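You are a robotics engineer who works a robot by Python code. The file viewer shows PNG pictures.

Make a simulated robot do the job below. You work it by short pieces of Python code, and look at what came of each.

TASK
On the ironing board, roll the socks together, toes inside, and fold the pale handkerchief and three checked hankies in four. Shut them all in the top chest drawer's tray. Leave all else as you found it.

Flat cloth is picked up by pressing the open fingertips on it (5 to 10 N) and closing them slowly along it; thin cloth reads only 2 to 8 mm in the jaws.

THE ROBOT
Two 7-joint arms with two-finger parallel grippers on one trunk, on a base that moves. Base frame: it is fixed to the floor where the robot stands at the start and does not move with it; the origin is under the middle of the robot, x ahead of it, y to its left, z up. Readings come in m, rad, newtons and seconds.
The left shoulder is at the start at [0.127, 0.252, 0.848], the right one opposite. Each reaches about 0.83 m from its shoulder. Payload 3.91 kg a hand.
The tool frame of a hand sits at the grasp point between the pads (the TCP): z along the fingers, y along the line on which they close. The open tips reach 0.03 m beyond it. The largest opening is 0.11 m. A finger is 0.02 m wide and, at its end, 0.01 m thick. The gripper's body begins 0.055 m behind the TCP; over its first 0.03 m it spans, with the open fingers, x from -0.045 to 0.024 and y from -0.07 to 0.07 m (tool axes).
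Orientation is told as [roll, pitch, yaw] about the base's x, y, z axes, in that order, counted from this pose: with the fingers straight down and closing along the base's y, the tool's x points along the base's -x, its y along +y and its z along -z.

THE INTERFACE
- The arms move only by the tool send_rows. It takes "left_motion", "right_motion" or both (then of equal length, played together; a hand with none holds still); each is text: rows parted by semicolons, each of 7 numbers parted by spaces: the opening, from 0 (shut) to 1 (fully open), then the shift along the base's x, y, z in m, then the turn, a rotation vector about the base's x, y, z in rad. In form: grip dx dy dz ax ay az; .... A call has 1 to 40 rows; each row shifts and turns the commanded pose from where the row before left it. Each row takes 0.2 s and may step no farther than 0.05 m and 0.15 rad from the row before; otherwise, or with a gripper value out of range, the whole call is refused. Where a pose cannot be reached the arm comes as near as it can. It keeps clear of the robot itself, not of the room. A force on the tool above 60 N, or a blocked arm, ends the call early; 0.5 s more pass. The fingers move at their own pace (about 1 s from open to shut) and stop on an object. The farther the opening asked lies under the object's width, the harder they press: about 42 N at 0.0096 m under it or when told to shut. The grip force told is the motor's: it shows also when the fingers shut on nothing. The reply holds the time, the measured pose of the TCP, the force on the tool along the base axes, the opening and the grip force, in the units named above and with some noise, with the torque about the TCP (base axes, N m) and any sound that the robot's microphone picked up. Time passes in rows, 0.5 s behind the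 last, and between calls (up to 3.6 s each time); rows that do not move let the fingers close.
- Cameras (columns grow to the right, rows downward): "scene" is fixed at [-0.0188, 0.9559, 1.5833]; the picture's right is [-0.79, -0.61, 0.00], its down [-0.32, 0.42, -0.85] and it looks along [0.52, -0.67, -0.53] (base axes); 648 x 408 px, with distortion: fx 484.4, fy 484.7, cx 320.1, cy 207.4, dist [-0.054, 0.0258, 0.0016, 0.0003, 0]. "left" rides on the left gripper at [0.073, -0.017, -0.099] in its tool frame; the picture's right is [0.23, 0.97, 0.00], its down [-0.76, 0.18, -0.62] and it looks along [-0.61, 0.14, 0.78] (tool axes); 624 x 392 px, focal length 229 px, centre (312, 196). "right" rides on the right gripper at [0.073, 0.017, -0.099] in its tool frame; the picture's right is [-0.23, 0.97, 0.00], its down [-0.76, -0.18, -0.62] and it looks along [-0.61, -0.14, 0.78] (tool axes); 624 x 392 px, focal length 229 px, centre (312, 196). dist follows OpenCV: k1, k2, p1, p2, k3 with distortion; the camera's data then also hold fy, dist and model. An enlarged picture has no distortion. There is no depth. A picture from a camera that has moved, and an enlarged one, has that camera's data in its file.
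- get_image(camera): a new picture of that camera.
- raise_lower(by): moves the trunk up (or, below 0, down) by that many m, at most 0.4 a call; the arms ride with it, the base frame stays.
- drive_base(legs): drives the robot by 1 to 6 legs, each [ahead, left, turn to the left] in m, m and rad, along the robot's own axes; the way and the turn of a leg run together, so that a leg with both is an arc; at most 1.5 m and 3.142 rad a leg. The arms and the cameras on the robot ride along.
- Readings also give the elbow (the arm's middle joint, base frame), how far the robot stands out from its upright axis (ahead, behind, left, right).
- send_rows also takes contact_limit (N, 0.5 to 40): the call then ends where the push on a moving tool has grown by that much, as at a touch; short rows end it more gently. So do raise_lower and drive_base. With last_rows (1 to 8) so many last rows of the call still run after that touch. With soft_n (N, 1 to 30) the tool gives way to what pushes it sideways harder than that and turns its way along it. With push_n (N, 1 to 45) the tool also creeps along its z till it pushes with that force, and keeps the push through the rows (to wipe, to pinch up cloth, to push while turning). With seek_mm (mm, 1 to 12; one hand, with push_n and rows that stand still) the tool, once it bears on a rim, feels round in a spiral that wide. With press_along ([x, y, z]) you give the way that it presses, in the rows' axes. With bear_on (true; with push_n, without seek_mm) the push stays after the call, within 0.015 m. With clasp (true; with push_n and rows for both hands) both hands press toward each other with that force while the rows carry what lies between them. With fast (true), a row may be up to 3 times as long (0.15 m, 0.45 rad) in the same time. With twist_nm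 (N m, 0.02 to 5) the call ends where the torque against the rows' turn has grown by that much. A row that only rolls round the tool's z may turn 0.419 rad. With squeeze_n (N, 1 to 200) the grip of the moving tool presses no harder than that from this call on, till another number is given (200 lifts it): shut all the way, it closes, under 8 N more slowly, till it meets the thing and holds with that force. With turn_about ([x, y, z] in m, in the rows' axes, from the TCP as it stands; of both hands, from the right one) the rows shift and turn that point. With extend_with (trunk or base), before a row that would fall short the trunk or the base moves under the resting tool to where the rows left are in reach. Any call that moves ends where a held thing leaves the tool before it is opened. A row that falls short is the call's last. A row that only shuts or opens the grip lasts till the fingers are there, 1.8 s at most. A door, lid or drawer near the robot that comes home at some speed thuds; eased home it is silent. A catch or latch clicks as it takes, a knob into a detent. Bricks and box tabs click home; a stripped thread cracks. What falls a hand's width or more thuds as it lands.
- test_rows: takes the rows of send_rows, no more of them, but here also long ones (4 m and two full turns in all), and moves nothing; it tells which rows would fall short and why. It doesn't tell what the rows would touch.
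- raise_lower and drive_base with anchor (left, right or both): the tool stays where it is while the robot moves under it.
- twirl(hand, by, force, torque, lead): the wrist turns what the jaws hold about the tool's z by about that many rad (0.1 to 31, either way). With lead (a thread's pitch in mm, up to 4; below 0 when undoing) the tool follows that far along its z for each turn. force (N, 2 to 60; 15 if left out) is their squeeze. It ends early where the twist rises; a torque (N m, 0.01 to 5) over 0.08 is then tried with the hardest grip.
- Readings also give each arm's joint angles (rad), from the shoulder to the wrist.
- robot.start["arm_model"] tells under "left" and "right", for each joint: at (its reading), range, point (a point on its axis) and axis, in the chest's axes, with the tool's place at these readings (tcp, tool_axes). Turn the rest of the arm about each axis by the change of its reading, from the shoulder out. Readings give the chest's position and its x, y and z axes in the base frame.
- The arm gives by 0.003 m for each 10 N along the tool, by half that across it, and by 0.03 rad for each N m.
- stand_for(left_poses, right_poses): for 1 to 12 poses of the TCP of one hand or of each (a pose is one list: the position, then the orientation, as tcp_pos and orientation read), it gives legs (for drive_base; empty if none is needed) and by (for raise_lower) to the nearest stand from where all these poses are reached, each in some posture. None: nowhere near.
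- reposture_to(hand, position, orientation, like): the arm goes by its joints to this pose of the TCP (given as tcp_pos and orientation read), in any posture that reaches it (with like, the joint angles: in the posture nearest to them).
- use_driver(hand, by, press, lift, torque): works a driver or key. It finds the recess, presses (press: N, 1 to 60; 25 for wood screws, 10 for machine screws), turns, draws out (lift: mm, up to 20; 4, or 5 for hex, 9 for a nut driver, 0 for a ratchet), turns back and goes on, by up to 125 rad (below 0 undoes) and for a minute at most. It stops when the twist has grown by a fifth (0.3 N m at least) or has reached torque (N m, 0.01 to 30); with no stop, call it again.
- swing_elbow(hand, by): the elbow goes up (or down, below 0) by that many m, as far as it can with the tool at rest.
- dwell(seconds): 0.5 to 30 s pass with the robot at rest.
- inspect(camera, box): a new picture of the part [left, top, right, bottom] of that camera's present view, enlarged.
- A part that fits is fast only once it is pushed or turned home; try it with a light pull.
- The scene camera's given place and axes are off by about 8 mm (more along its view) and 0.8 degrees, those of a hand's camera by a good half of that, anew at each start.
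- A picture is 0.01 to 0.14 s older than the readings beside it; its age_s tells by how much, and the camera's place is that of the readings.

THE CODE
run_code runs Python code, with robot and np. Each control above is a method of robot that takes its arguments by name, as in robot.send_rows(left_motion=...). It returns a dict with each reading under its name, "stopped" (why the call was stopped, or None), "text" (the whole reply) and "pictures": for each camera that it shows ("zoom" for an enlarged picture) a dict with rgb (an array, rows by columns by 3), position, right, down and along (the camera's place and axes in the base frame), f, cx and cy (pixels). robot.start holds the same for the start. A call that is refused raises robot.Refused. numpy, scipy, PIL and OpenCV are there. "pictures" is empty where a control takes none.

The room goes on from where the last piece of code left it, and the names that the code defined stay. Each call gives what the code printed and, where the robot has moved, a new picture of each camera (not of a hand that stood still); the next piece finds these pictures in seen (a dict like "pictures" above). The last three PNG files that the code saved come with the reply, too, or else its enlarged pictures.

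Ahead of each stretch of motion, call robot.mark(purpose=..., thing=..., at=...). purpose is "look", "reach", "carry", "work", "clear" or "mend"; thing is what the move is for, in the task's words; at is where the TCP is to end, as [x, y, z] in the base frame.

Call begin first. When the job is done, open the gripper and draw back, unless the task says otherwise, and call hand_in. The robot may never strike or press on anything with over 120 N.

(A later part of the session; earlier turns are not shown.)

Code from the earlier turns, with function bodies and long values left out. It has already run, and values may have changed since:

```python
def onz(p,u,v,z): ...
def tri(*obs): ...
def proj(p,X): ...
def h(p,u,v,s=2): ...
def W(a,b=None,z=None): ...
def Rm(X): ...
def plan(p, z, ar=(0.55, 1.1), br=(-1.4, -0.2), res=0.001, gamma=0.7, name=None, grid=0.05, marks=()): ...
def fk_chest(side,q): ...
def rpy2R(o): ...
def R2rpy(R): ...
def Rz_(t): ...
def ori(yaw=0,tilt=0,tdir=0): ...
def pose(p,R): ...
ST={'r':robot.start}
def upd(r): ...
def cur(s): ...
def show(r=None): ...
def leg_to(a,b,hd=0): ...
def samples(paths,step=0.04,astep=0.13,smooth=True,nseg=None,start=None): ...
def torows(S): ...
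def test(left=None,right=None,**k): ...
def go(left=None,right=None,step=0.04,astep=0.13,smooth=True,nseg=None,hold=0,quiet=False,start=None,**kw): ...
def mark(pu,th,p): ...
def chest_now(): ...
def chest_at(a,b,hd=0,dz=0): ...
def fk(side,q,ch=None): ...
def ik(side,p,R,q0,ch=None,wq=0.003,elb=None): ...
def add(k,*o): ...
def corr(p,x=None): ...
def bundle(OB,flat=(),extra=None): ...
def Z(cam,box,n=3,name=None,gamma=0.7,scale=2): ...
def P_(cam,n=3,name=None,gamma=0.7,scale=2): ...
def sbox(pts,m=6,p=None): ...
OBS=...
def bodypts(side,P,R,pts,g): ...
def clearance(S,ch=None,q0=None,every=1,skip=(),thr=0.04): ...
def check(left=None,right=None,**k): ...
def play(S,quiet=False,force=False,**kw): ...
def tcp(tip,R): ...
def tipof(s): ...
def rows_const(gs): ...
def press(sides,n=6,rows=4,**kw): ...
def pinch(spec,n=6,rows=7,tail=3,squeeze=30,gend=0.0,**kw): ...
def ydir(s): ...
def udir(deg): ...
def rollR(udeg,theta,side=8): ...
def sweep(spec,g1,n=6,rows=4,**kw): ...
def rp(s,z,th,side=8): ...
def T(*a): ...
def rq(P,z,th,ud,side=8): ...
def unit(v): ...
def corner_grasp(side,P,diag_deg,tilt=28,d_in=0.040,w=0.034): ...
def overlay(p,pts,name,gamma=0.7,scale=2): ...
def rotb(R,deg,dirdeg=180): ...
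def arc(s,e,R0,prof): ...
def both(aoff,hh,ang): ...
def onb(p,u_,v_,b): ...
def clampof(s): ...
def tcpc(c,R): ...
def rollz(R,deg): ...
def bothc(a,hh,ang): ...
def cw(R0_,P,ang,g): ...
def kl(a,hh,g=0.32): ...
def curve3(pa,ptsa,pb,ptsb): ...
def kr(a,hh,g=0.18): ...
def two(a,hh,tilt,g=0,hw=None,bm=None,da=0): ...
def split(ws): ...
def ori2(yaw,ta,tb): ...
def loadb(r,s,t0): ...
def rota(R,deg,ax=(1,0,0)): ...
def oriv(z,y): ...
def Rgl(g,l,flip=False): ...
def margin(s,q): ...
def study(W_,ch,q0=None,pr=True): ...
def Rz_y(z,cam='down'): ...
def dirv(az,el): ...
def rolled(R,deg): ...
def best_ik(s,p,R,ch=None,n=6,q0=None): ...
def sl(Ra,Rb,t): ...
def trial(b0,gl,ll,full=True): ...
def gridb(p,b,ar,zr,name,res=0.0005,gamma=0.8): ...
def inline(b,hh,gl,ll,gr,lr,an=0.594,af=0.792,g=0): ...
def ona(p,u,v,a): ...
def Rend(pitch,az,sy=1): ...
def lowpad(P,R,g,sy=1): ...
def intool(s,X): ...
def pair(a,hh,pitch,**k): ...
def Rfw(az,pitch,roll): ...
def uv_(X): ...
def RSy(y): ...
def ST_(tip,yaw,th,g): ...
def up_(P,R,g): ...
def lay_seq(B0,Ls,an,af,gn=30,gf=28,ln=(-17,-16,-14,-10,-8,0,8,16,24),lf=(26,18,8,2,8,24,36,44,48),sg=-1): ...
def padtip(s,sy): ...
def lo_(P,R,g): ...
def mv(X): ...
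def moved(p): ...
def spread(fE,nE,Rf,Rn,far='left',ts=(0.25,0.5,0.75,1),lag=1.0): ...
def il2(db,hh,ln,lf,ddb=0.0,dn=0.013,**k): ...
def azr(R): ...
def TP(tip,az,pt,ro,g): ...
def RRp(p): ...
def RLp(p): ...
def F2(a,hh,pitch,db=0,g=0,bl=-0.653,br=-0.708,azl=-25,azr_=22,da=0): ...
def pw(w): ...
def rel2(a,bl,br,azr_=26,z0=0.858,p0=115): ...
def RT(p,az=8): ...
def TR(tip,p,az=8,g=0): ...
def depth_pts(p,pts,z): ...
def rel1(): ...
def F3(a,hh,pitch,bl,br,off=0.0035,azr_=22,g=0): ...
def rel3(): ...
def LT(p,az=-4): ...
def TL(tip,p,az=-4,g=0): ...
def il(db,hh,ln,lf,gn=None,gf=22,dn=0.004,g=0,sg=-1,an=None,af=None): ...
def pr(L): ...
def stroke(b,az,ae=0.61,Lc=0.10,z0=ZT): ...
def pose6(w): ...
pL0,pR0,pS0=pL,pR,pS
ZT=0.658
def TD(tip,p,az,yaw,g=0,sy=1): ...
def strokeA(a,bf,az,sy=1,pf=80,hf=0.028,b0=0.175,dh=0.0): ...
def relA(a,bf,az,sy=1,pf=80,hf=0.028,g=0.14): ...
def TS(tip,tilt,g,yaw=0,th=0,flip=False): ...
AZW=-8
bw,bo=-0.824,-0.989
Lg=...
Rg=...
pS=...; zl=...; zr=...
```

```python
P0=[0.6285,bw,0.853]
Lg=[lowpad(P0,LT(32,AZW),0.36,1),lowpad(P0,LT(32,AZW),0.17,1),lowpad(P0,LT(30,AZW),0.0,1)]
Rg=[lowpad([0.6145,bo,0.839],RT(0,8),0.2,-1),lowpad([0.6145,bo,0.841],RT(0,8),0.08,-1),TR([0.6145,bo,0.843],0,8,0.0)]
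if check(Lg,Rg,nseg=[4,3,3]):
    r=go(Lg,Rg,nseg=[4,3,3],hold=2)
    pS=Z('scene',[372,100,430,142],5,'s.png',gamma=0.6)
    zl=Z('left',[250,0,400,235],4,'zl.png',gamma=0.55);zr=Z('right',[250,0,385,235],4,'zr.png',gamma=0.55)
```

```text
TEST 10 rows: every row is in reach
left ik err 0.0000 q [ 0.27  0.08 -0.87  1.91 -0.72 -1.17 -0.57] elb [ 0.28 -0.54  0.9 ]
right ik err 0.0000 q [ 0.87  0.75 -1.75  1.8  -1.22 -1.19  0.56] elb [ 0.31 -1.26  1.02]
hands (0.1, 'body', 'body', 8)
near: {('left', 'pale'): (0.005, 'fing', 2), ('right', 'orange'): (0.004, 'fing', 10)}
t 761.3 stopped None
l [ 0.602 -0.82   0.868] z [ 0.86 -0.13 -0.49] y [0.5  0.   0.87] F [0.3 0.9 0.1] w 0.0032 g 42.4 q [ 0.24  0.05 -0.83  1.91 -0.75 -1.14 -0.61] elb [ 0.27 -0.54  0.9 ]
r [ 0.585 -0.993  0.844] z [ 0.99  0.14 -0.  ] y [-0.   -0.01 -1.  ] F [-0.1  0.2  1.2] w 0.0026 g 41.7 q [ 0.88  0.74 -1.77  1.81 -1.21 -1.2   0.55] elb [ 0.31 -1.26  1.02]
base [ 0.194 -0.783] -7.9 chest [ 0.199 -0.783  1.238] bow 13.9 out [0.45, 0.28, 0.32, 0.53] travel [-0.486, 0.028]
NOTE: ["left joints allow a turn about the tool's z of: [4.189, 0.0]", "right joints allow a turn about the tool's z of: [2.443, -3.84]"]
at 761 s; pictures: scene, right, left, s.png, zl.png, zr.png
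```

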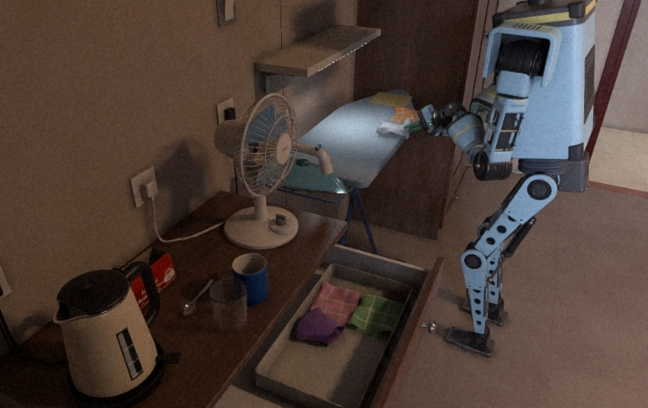

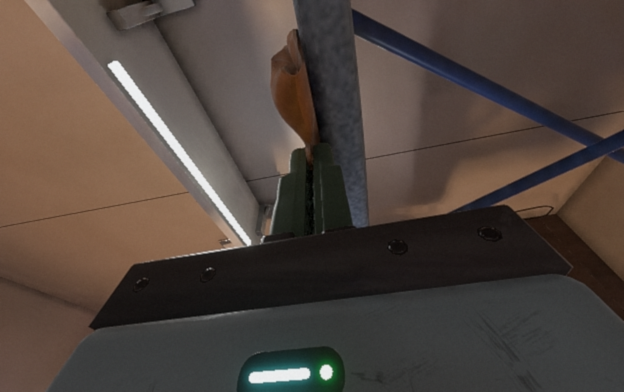

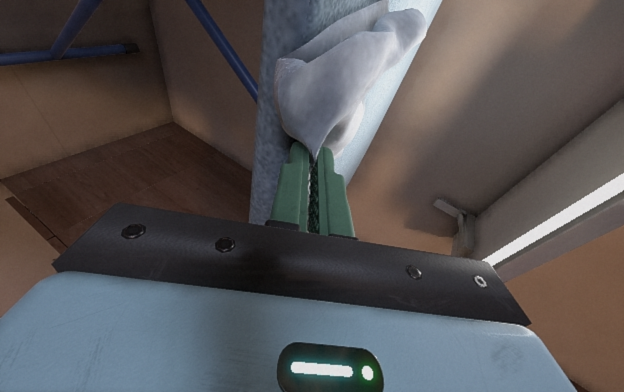

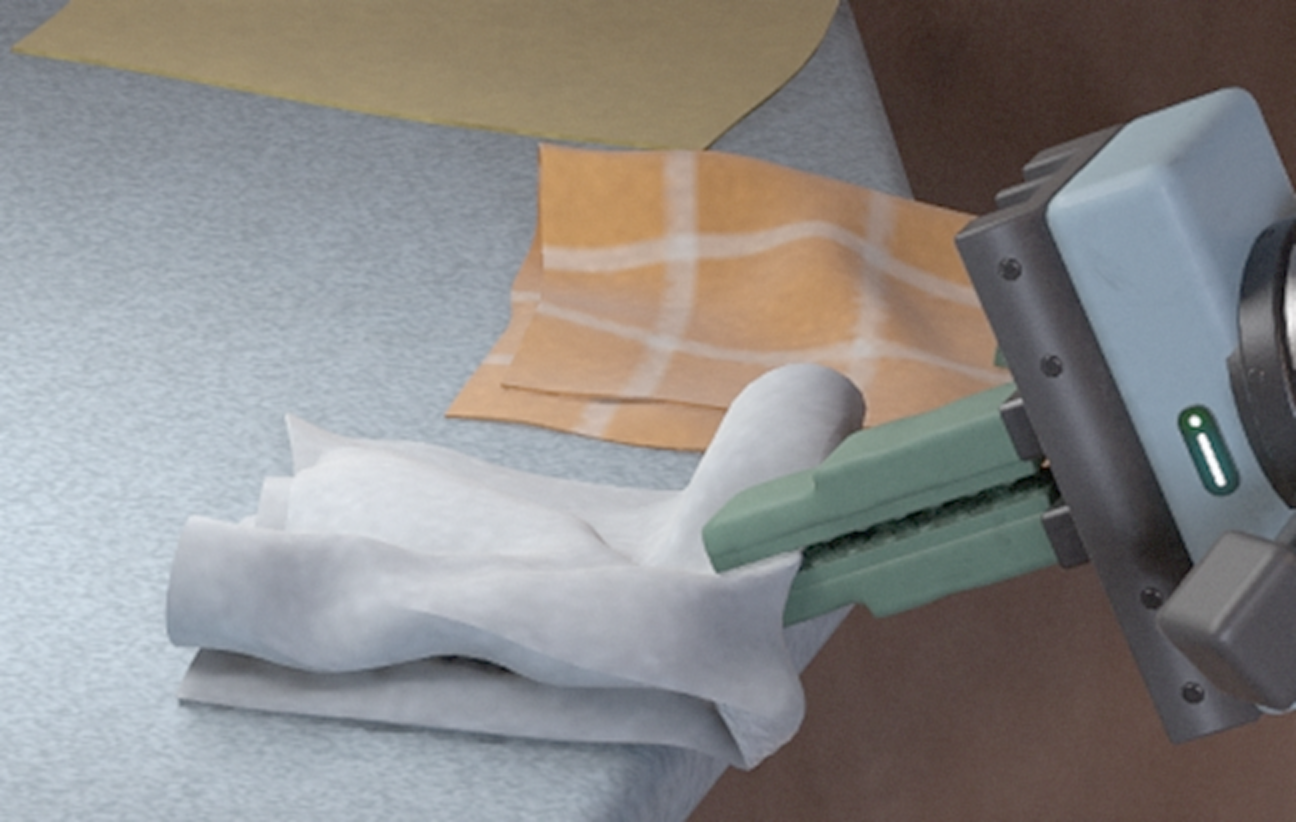

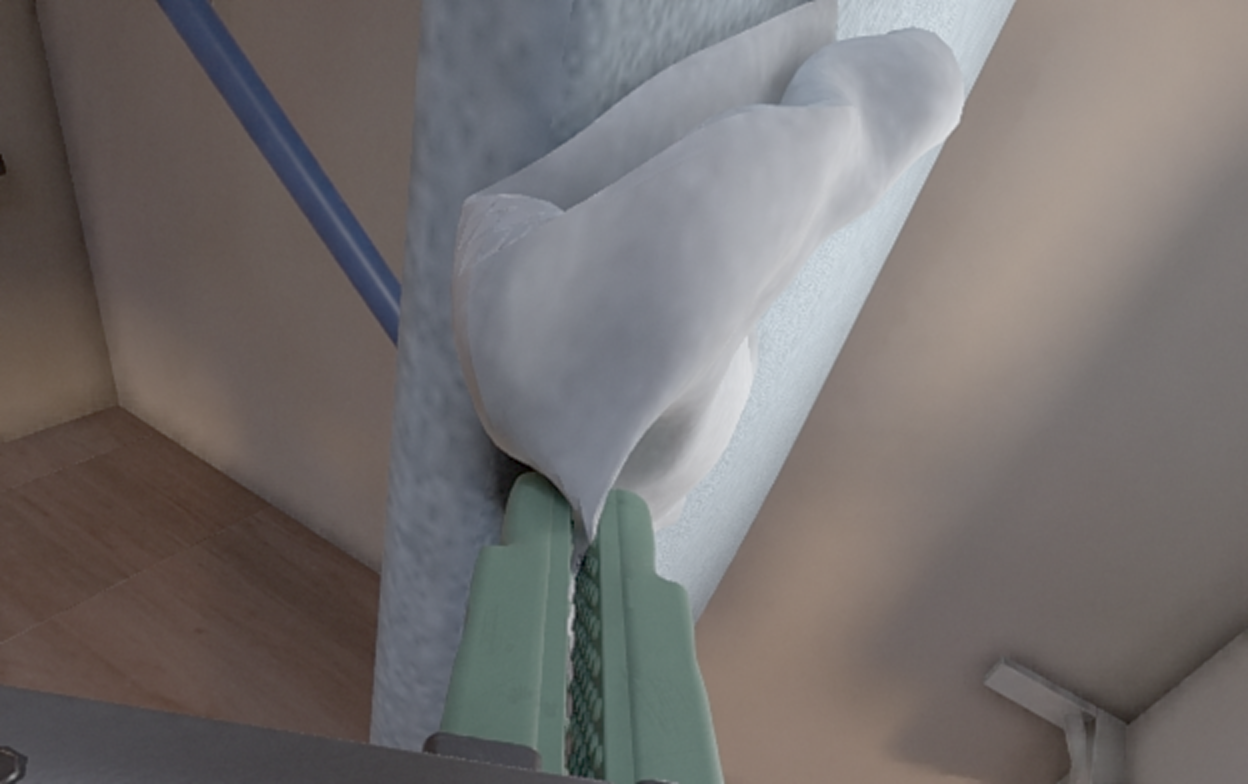

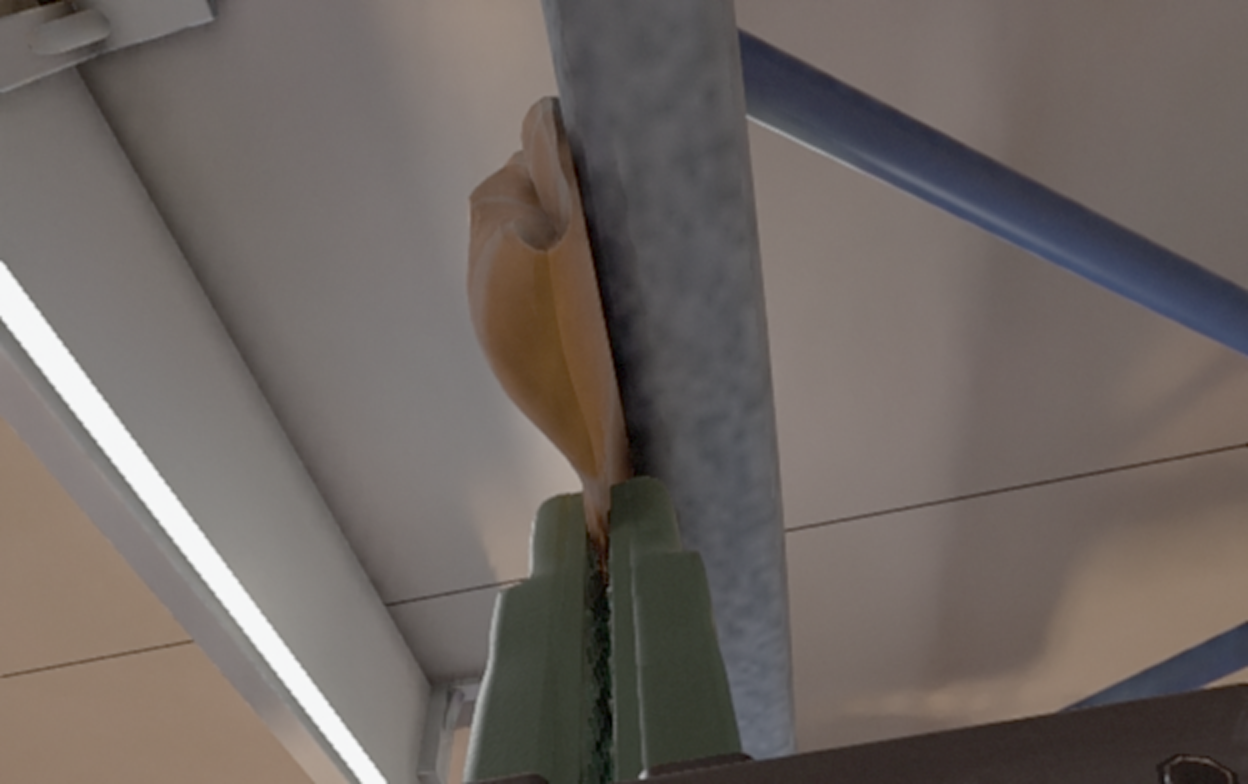

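```python
AZO=-2
Lu=[TL([0.610,bw,0.880],24,AZW),TL([0.592,bw+0.004,0.920],19,AZW),TL([0.590,bw+0.012,0.962],17,AZW)]
Ru=[TR([0.607,bo,0.875],10,5),TR([0.590,bo,0.915],16,1),TR([0.585,bo,0.950],17,AZO)]
if check(Lu,Ru,step=0.014):
    mark('carry','pale handkerchief and orange checked hanky',Lu[-1][0])
    r=go(Lu,Ru,step=0.014)
    pS=Z('scene',[372,75,452,142],4,'s.png',gamma=0.6)
    zl=P_('left',2,'l.png',gamma=0.55);zr=P_('right',2,'r.png',gamma=0.55)
```

```text
TEST 10 rows: every row is in reach
left ik err 0.0000 q [ 0.17  0.08 -0.94  2.19 -0.97 -1.21 -0.69] elb [ 0.25 -0.53  0.9 ]
right ik err 0.0000 q [ 1.03  0.83 -1.67  2.38 -0.57 -1.49  0.03] elb [ 0.32 -1.28  1.06]
hands (0.094, 'body', 'body', 8)
near: {('left', 'pale'): (0.009, 'fing', 0), ('right', 'orange'): (0.003, 'fing', 0)}
t 763.9 stopped None
l [ 0.562 -0.808  0.97 ] z [ 0.94 -0.15 -0.29] y [0.3  0.   0.95] F [ 0.2  0.7 -0.4] w 0.0032 g 41.9 q [ 0.23  0.12 -0.98  2.2  -0.94 -1.26 -0.65] elb [ 0.27 -0.52  0.9 ]
r [ 0.556 -0.988  0.959] z [ 0.96 -0.03 -0.29] y [-0.29 -0.   -0.96] F [-0.3 -0.   1.1] w 0.0026 g 41.6 q [ 1.01  0.84 -1.65  2.38 -0.57 -1.47  0.02] elb [ 0.32 -1.28  1.05]
base [ 0.194 -0.783] -7.9 chest [ 0.199 -0.784  1.238] bow 13.9 out [0.42, 0.28, 0.34, 0.55] travel [-0.486, 0.028]
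NOTE: ["left joints allow a turn about the tool's z of: [3.316, 0.0]", "right joints allow a turn about the tool's z of: [4.189, -3.665]"]
at 765 s; pictures: scene, right, left, s.png, l.png, r.png
```

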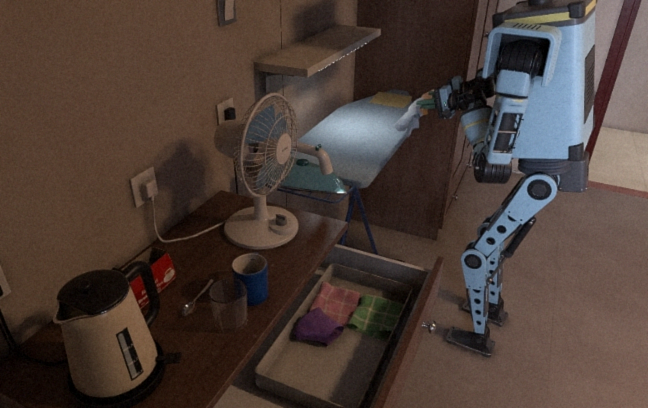

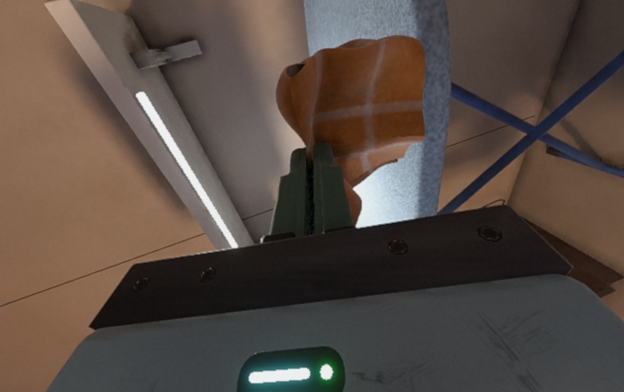

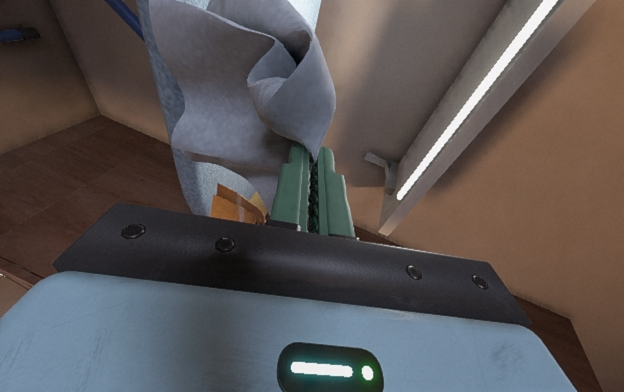

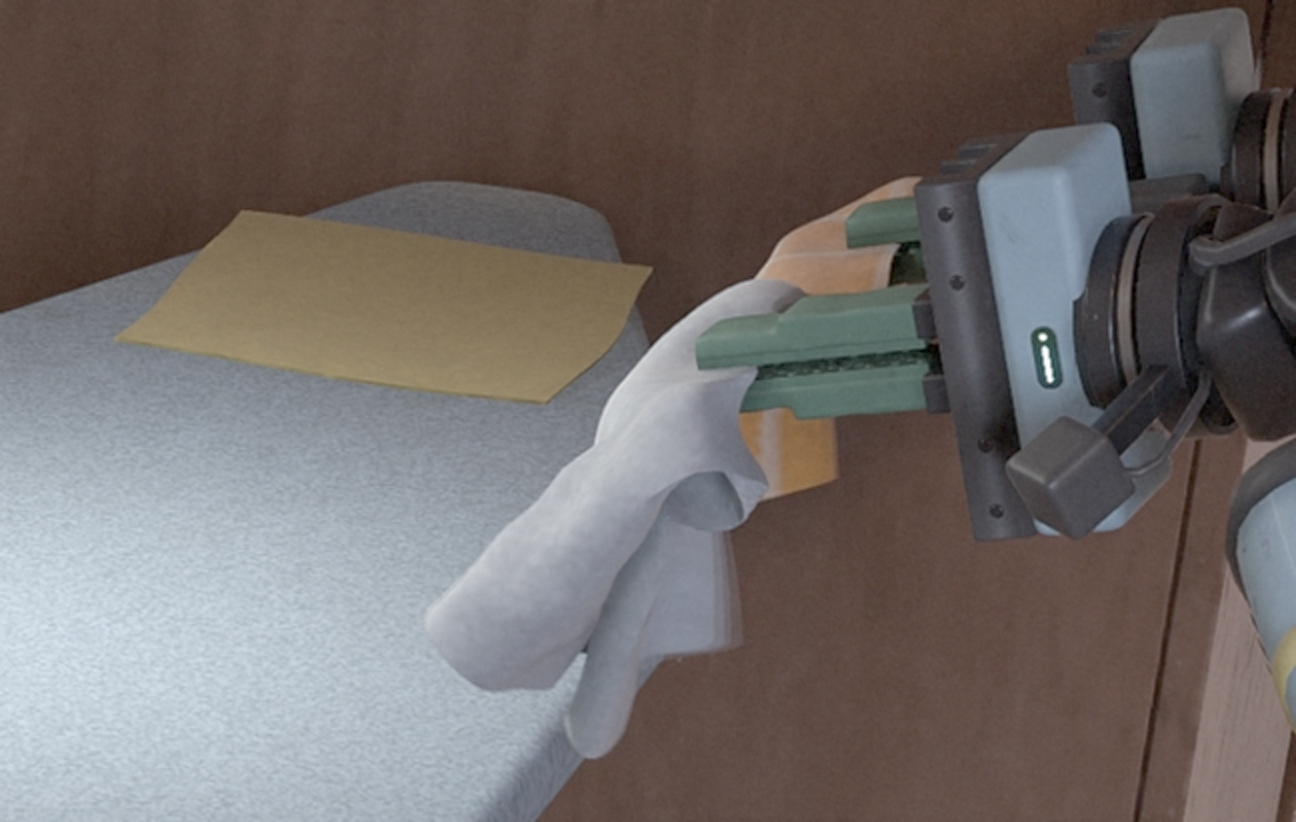

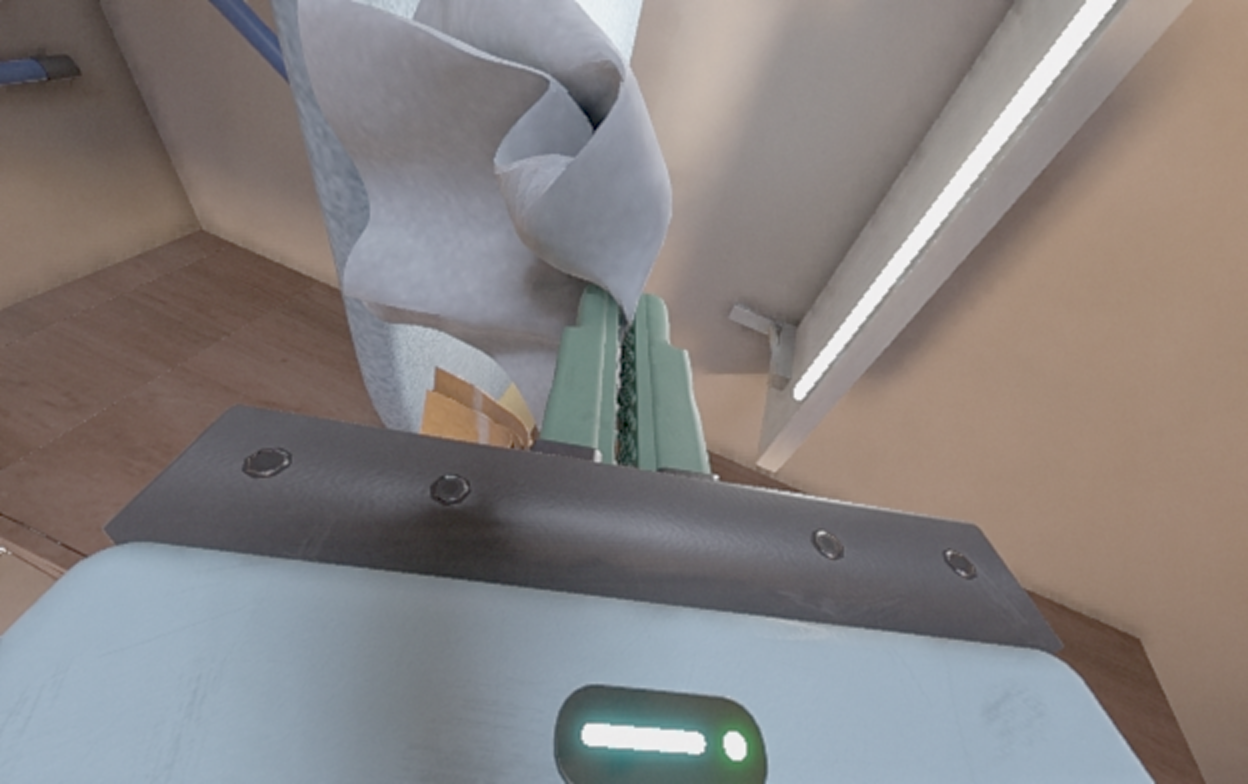

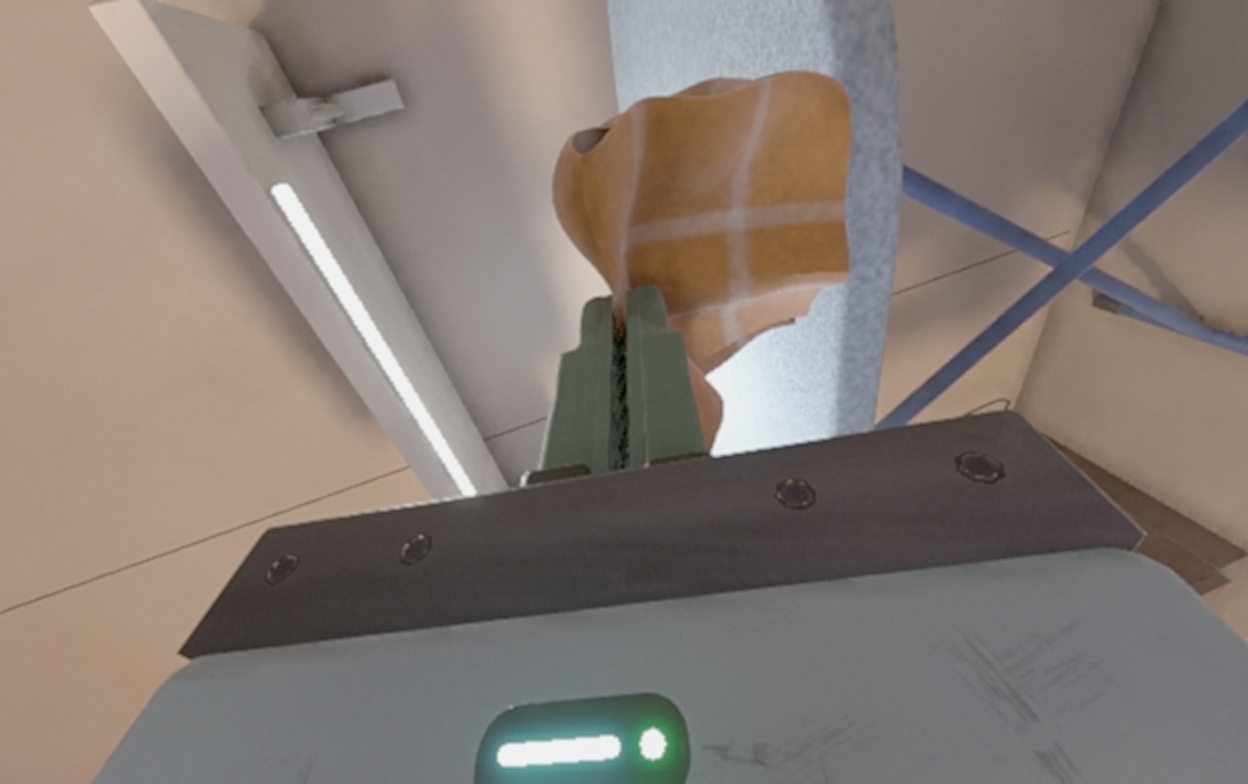

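```python
OBS.pop('pale',None);OBS.pop('orange',None)
l1=leg_to(0.02,-0.50,0)
dth=np.radians(4);V=np.array([[np.sin(dth),-(1-np.cos(dth))],[1-np.cos(dth),np.sin(dth)]])/dth
dl=np.linalg.solve(V,[0.0,0.66]);l2=[float(dl[0]),float(dl[1]),float(dth)]
ch=chest_at(0.02,0.16,4)
SO=strokeA(0.446,0.105,AZO,sy=-1,pf=68,hf=0.026,b0=0.165)
q=np.array(ST['r']['right_joint angles'])
for w in [TD([0.46,0.04,0.95],17,AZO,12,0,-1),TD([0.455,0.15,0.88],20,AZO,50,0,-1),TD([0.446,0.275,0.785],24,AZO,90,0,-1)]+SO:
    for k in range(3): q,e,ea,pts=ik('right',w[0],w[1],q,ch)
    print(round(e+0.1*ea,3),q.round(2),pts[3].round(2))
print(l1,l2)
```

```text
0.0 [ 1.03  0.83 -1.63  2.35 -0.54 -1.45  0.02] [ 0.25 -0.3   1.06]
0.0 [ 1.15  0.78 -1.77  2.04 -0.59 -0.64  0.06] [ 0.28 -0.29  1.07]
0.0 [ 1.11  0.37 -1.65  1.31 -0.57  0.32 -0.19] [ 0.31 -0.16  1.02]
0.0 [ 1.04  0.34 -1.59  1.21 -0.57  0.39 -0.28] [ 0.3  -0.16  1.01]
0.0 [ 1.05  0.4  -1.62  1.23 -0.58  0.39 -0.27] [ 0.3  -0.18  1.01]
0.0 [ 1.16  0.46 -1.8   1.3  -0.62  0.31 -0.14] [ 0.31 -0.19  1.04]
0.0 [ 1.43  0.4  -2.21  1.38 -0.58  0.15  0.07] [ 0.36 -0.18  1.1 ]
0.0 [ 1.65  0.2  -2.57  1.43 -1.08  0.06  0.89] [ 0.39 -0.12  1.15]
0.0 [ 1.67  0.16 -2.56  1.44 -1.61  0.23  1.45] [ 0.39 -0.1   1.16]
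0.0 [ 1.63  0.25 -2.53  1.44 -1.55  0.18  1.3 ] [ 0.38 -0.13  1.15]
[-0.19282721736924113, 0.27080253003123594, 0.13789280275926286] [0.023038346126325625, 0.6597319148929246, 0.06981317007977318]
at 765 s; pictures: none, as the robot has not moved
```

```python
mark('carry','pale handkerchief and orange checked hanky',[0.44,0.12,0.96])
r=upd(robot.drive_base(legs=[l1,l2]));show()
print(r['text'][:300])
zl=P_('left',2,'l.png',gamma=0.55);zr=P_('right',2,'r.png',gamma=0.55)
```

```text
t 775.0 stopped None
l [0.388 0.215 0.97 ] z [ 0.95  0.05 -0.29] y [0.29 0.06 0.95] F [-0.   0.8 -0.1] w 0.0032 g 42.3 q [ 0.27  0.15 -1.02  2.2  -0.93 -1.31 -0.62] elb [0.05 0.44 0.9 ]
r [0.419 0.037 0.958] z [ 0.94  0.17 -0.29] y [-0.28 -0.06 -0.96] F [-0.4 -0.1  0.9] w 0.0026 g 41.6 q [ 1.01  0.84 -1.66  2.38 -0.58 -1.47  0.02] elb [ 0.25 -0.3   1.06]
base [0.018 0.162] 4.2 chest [0.028 0.165 1.238] bow 13.8 out [0.42, 0.28, 0.35, 0.55] travel [-0.486, 0.028]
time_s: 775.0
left_tcp_pos: [0.3296, 0.2972, 0.9704]
left_orientation: [1.273, -0.046, -1.276]
left_ft_force: [-0.2, 0.8, -0.1]
left_torque: [-0.04, 0.04, -0.12]
left_width: 0.0032
left_gripper_force: 42.3
left_joint angles: [0.272, 0.147, -1.018, 2.197, -0.929, -1.307, -0.616]
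left_elbow: [-0.0469,
at 776 s; pictures: scene, right, left, l.png, r.png
```

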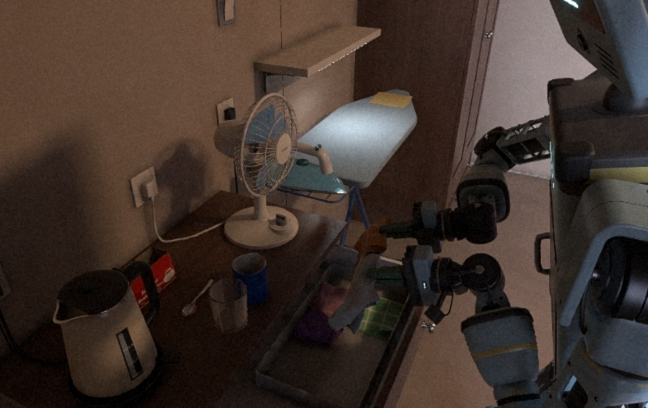

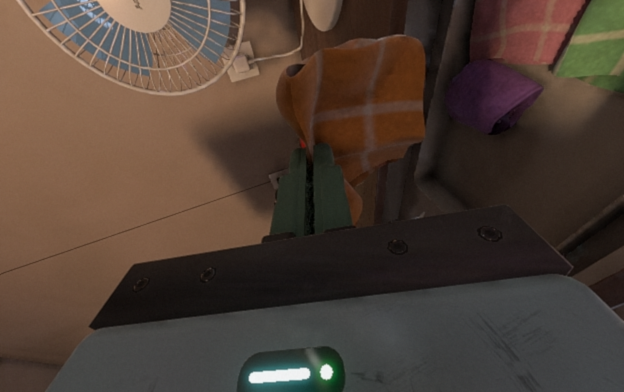

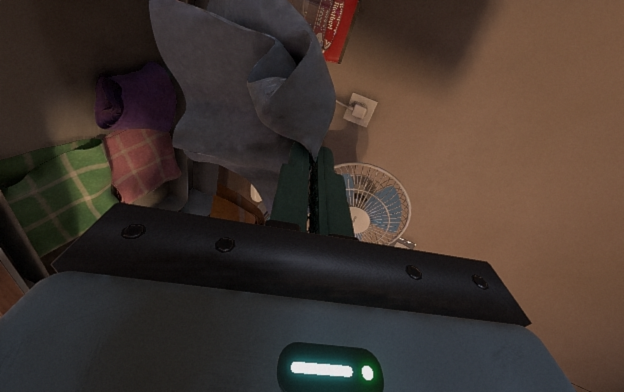

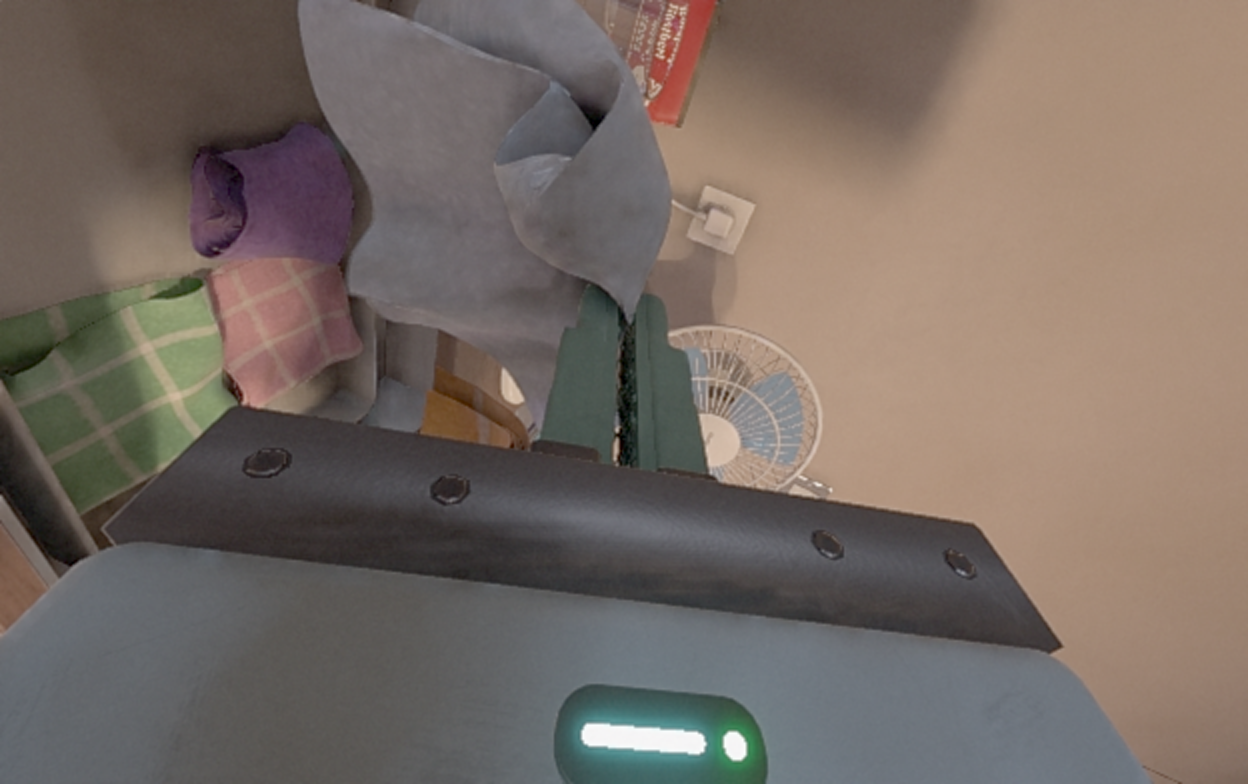

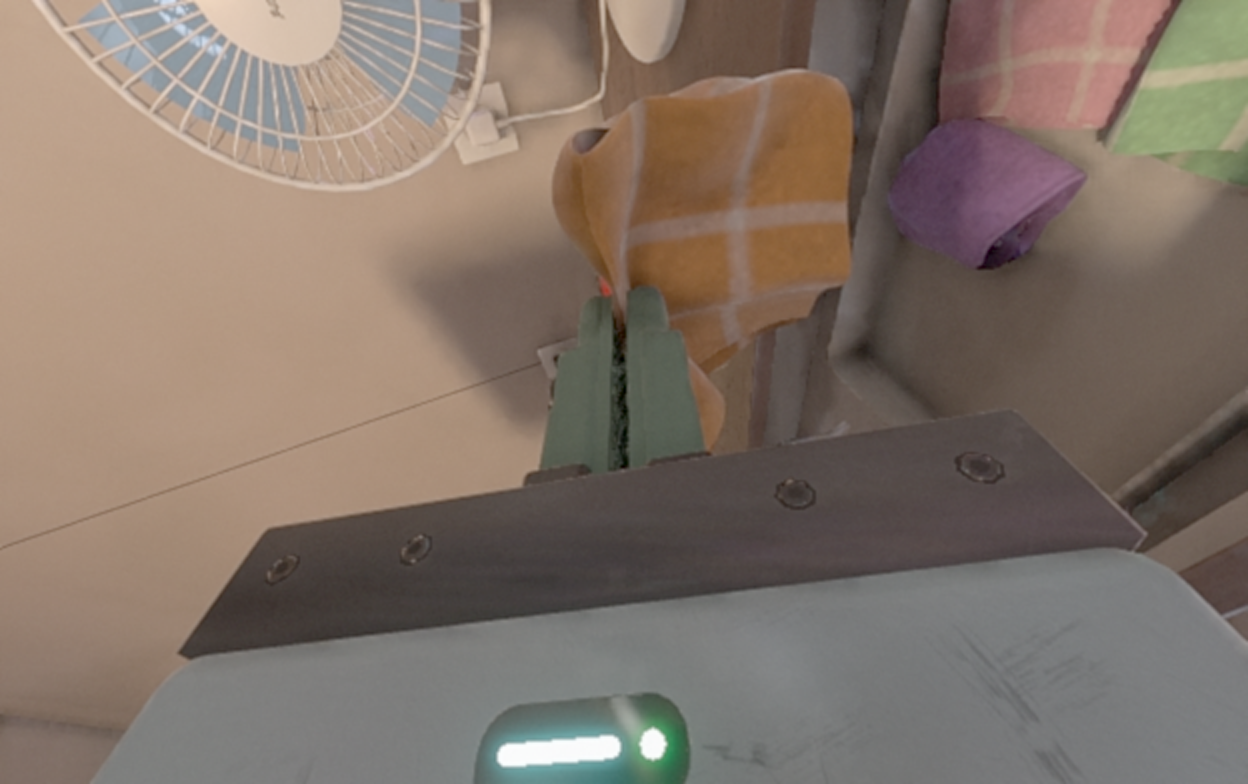

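```python
print(T(h(zl,205,283),h(zr,1110,150)),T(h(zl,197,250),h(zr,1085,178)))
OBS['socks']=([0.505,0.08,0.658],[0.62,0.175,0.715]);OBS['col1']=([0.386,-0.055,0.658],[0.62,0.09,0.685])
Ra=[TD([0.452,0.115,0.925],19,AZO,36,0,-1),TD([0.449,0.215,0.86],22,AZO,70,0,-1),TD([0.446,0.275,0.785],24,AZO,90,0,-1)]
La=[TD([0.44,0.32,0.962],17,AZW,8),TD([0.465,0.41,0.958],17,AZW,3),TD([0.48,0.45,0.955],17,AZW,0)]
SO=strokeA(0.445,0.108,AZO,sy=-1,pf=70,hf=0.027,b0=0.158)
SO[-2]=TD([0.445,0.121,ZT+0.031],66,AZO,90,0,-1);SO[-3]=TD([0.445,0.138,ZT+0.037],59,AZO,90,0,-1);SO[-4]=TD([0.445,0.163,ZT+0.049],47,AZO,90,0,-1)
SO[1]=TD([0.445,0.232,ZT+0.085],27,AZO,90,0,-1);SO[2]=TD([0.445,0.196,ZT+0.066],35,AZO,90,0,-1)
if check(La+[La[-1]]*7,Ra+SO,step=[0.032]*3+[0.014]*7,astep=0.11):
    mark('carry','orange checked hanky',SO[-1][0])
    r=go(La,Ra,step=0.032,astep=0.11)
    zl=P_('left',2,'l.png',gamma=0.5);zr=P_('right',2,'r.png',gamma=0.5)
```

```text
(array([0.497, 0.085, 0.668]), [0.0005, 0.0005]) (array([0.504, 0.104, 0.661]), [0.0007, 0.0007])
TEST 31 rows: every row is in reach
left ik err 0.0000 q [ 0.25  0.96 -0.55  2.25 -0.28 -0.71 -0.38] elb [0.04 0.68 1.03]
right ik err 0.0008 q [ 1.65  0.22 -2.57  1.45 -1.63  0.19  1.42] elb [ 0.39 -0.12  1.16]
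hands (0.098, 'body', 'body', 0)
near: {('right', 'rimN'): (0.013, 'body', 22), ('right', 'socks'): (0.039, 'body', 20), ('right', 'col1'): (0.019, 'fing', 31)}
t 779.7 stopped None
l [0.452 0.454 0.964] z [ 0.95 -0.13 -0.29] y [ 0.29 -0.    0.96] F [-0.2  1.   0.1] w 0.0032 g 42.0 q [ 0.25  0.95 -0.55  2.25 -0.27 -0.71 -0.4 ] elb [0.04 0.68 1.03]
r [0.445 0.246 0.797] z [ 0.03  0.91 -0.4 ] y [-0.   -0.4  -0.91] F [-0.  -0.1  0.7] w 0.0026 g 42.0 q [ 1.09  0.39 -1.62  1.32 -0.63  0.34 -0.16] elb [ 0.31 -0.17  1.02]
base [0.018 0.162] 4.2 chest [0.028 0.165 1.238] bow 13.8 out [0.52, 0.28, 0.59, 0.42] travel [-0.486, 0.028]
NOTE: ["left joints allow a turn about the tool's z of: [3.316, -3.142]", "right joints allow a turn about the tool's z of: [4.363, -3.142]"]
at 781 s; pictures: scene, right, left, l.png, r.png
```

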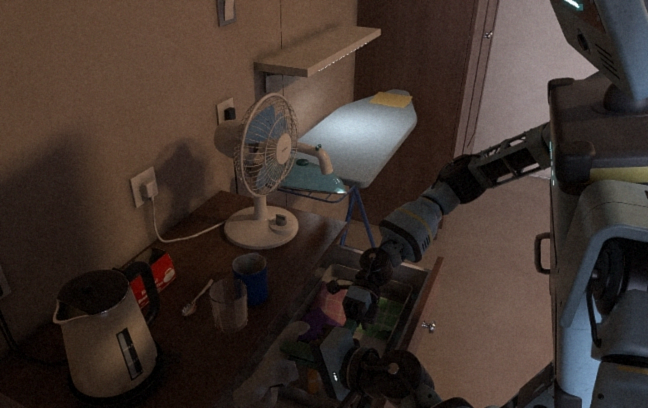

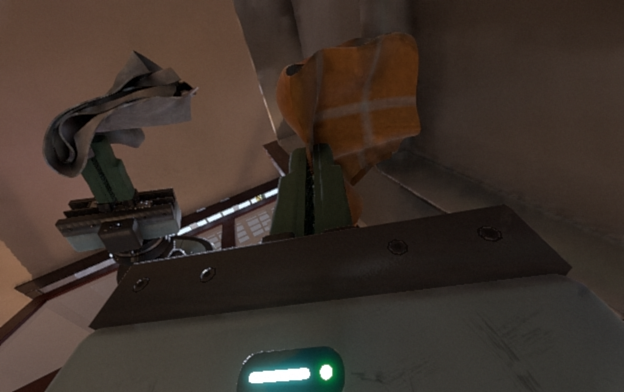

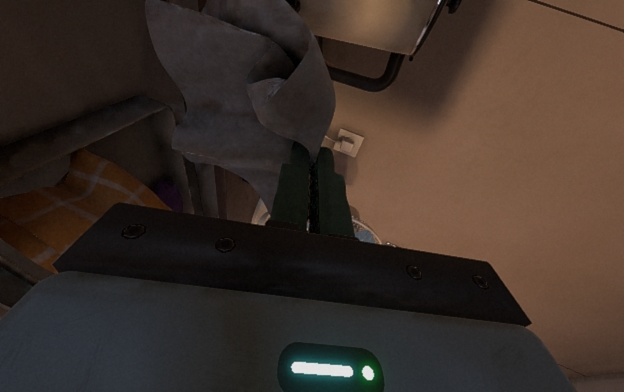

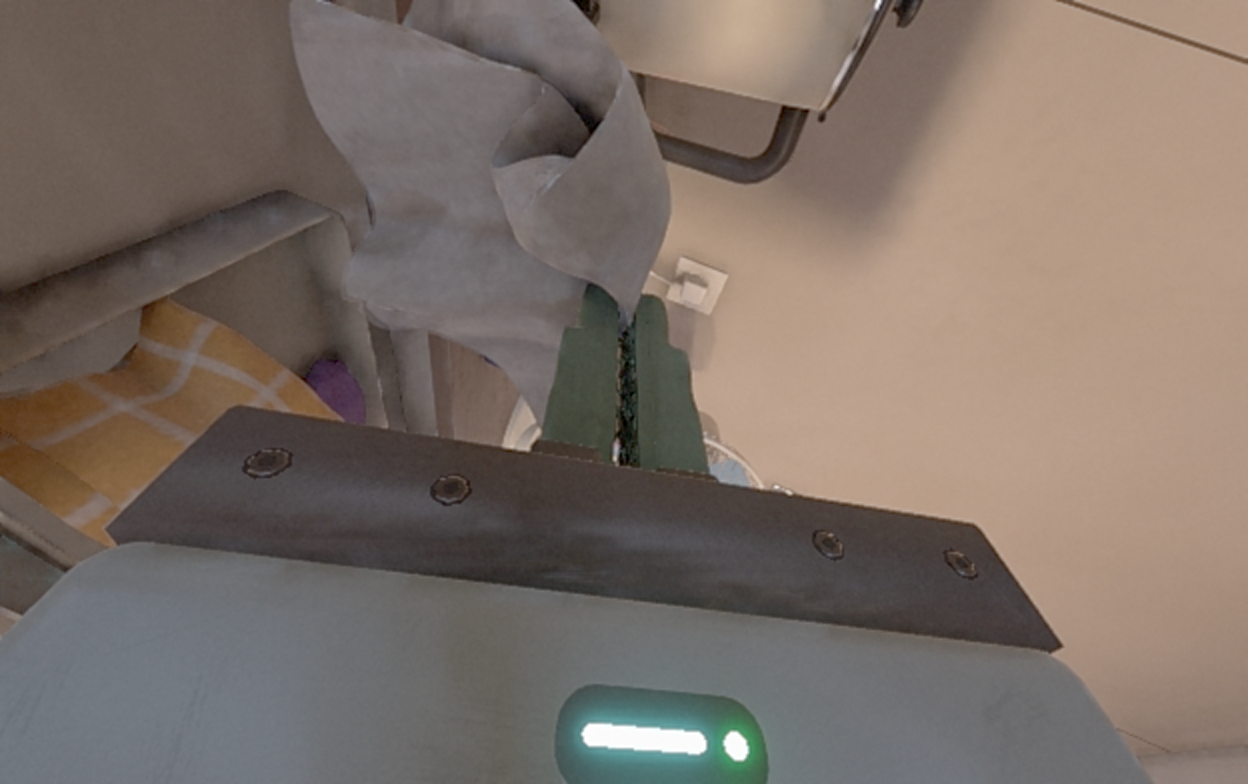

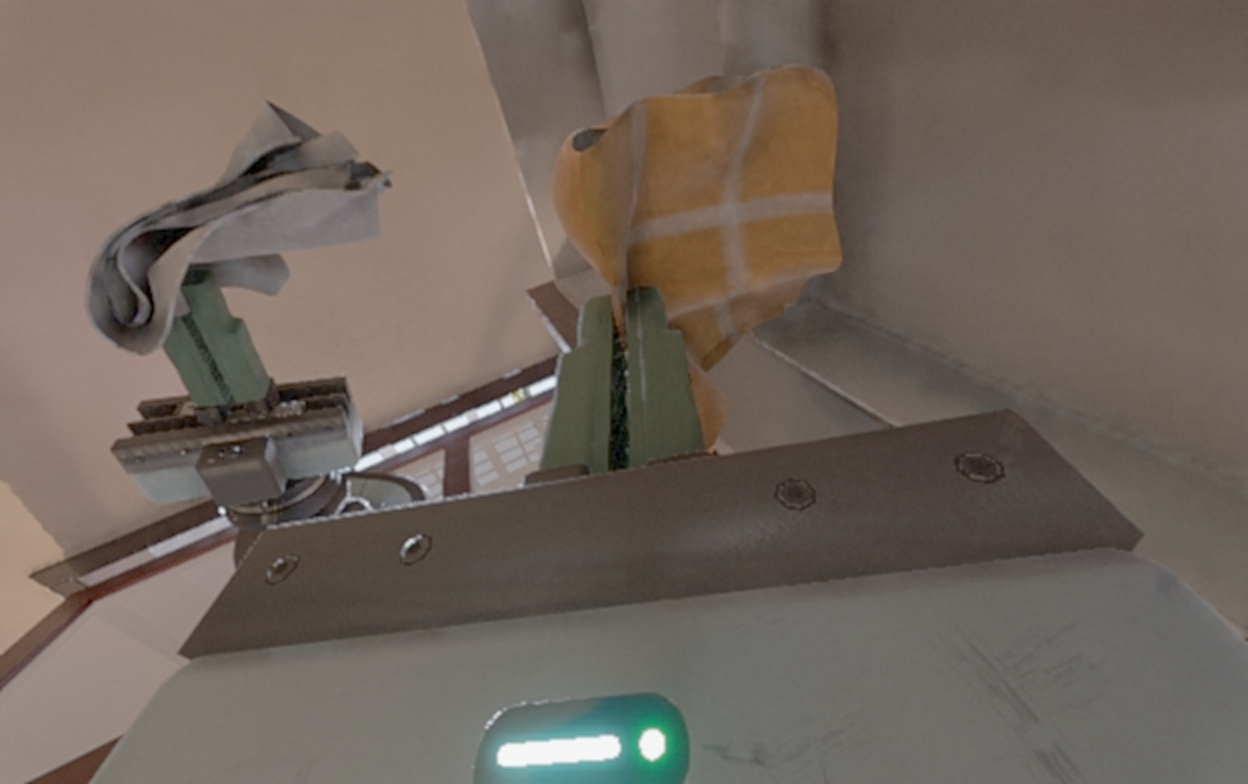

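```python
r=go(None,SO[:5],step=0.014,astep=0.1)
zr=P_('right',2,'r.png',gamma=0.5);zl=Z('left',[0,100,230,260],3,'l.png',gamma=0.45);pS=Z('scene',[290,290,410,400],4,'s.png',gamma=0.45)
```

```text
t 784.3 stopped None
l [0.452 0.454 0.964] z [ 0.95 -0.13 -0.29] y [ 0.29 -0.    0.96] F [-0.1  1.2  0.1] w 0.0032 g 42.1 q [ 0.24  0.95 -0.55  2.25 -0.27 -0.71 -0.4 ] elb [0.04 0.68 1.03]
r [0.444 0.124 0.721] z [ 0.04  0.51 -0.86] y [-0.   -0.86 -0.51] F [-0.6 -0.2  0.8] w 0.0026 g 41.8 q [ 1.61  0.25 -2.52  1.43 -0.67  0.04  0.41] elb [ 0.38 -0.13  1.14]
base [0.018 0.162] 4.2 chest [0.028 0.165 1.238] bow 13.8 out [0.51, 0.28, 0.59, 0.4] travel [-0.486, 0.028]
NOTE: ["right joints allow a turn about the tool's z of: [3.665, -4.014]"]
at 784 s; pictures: scene, right, r.png, l.png, s.png
```

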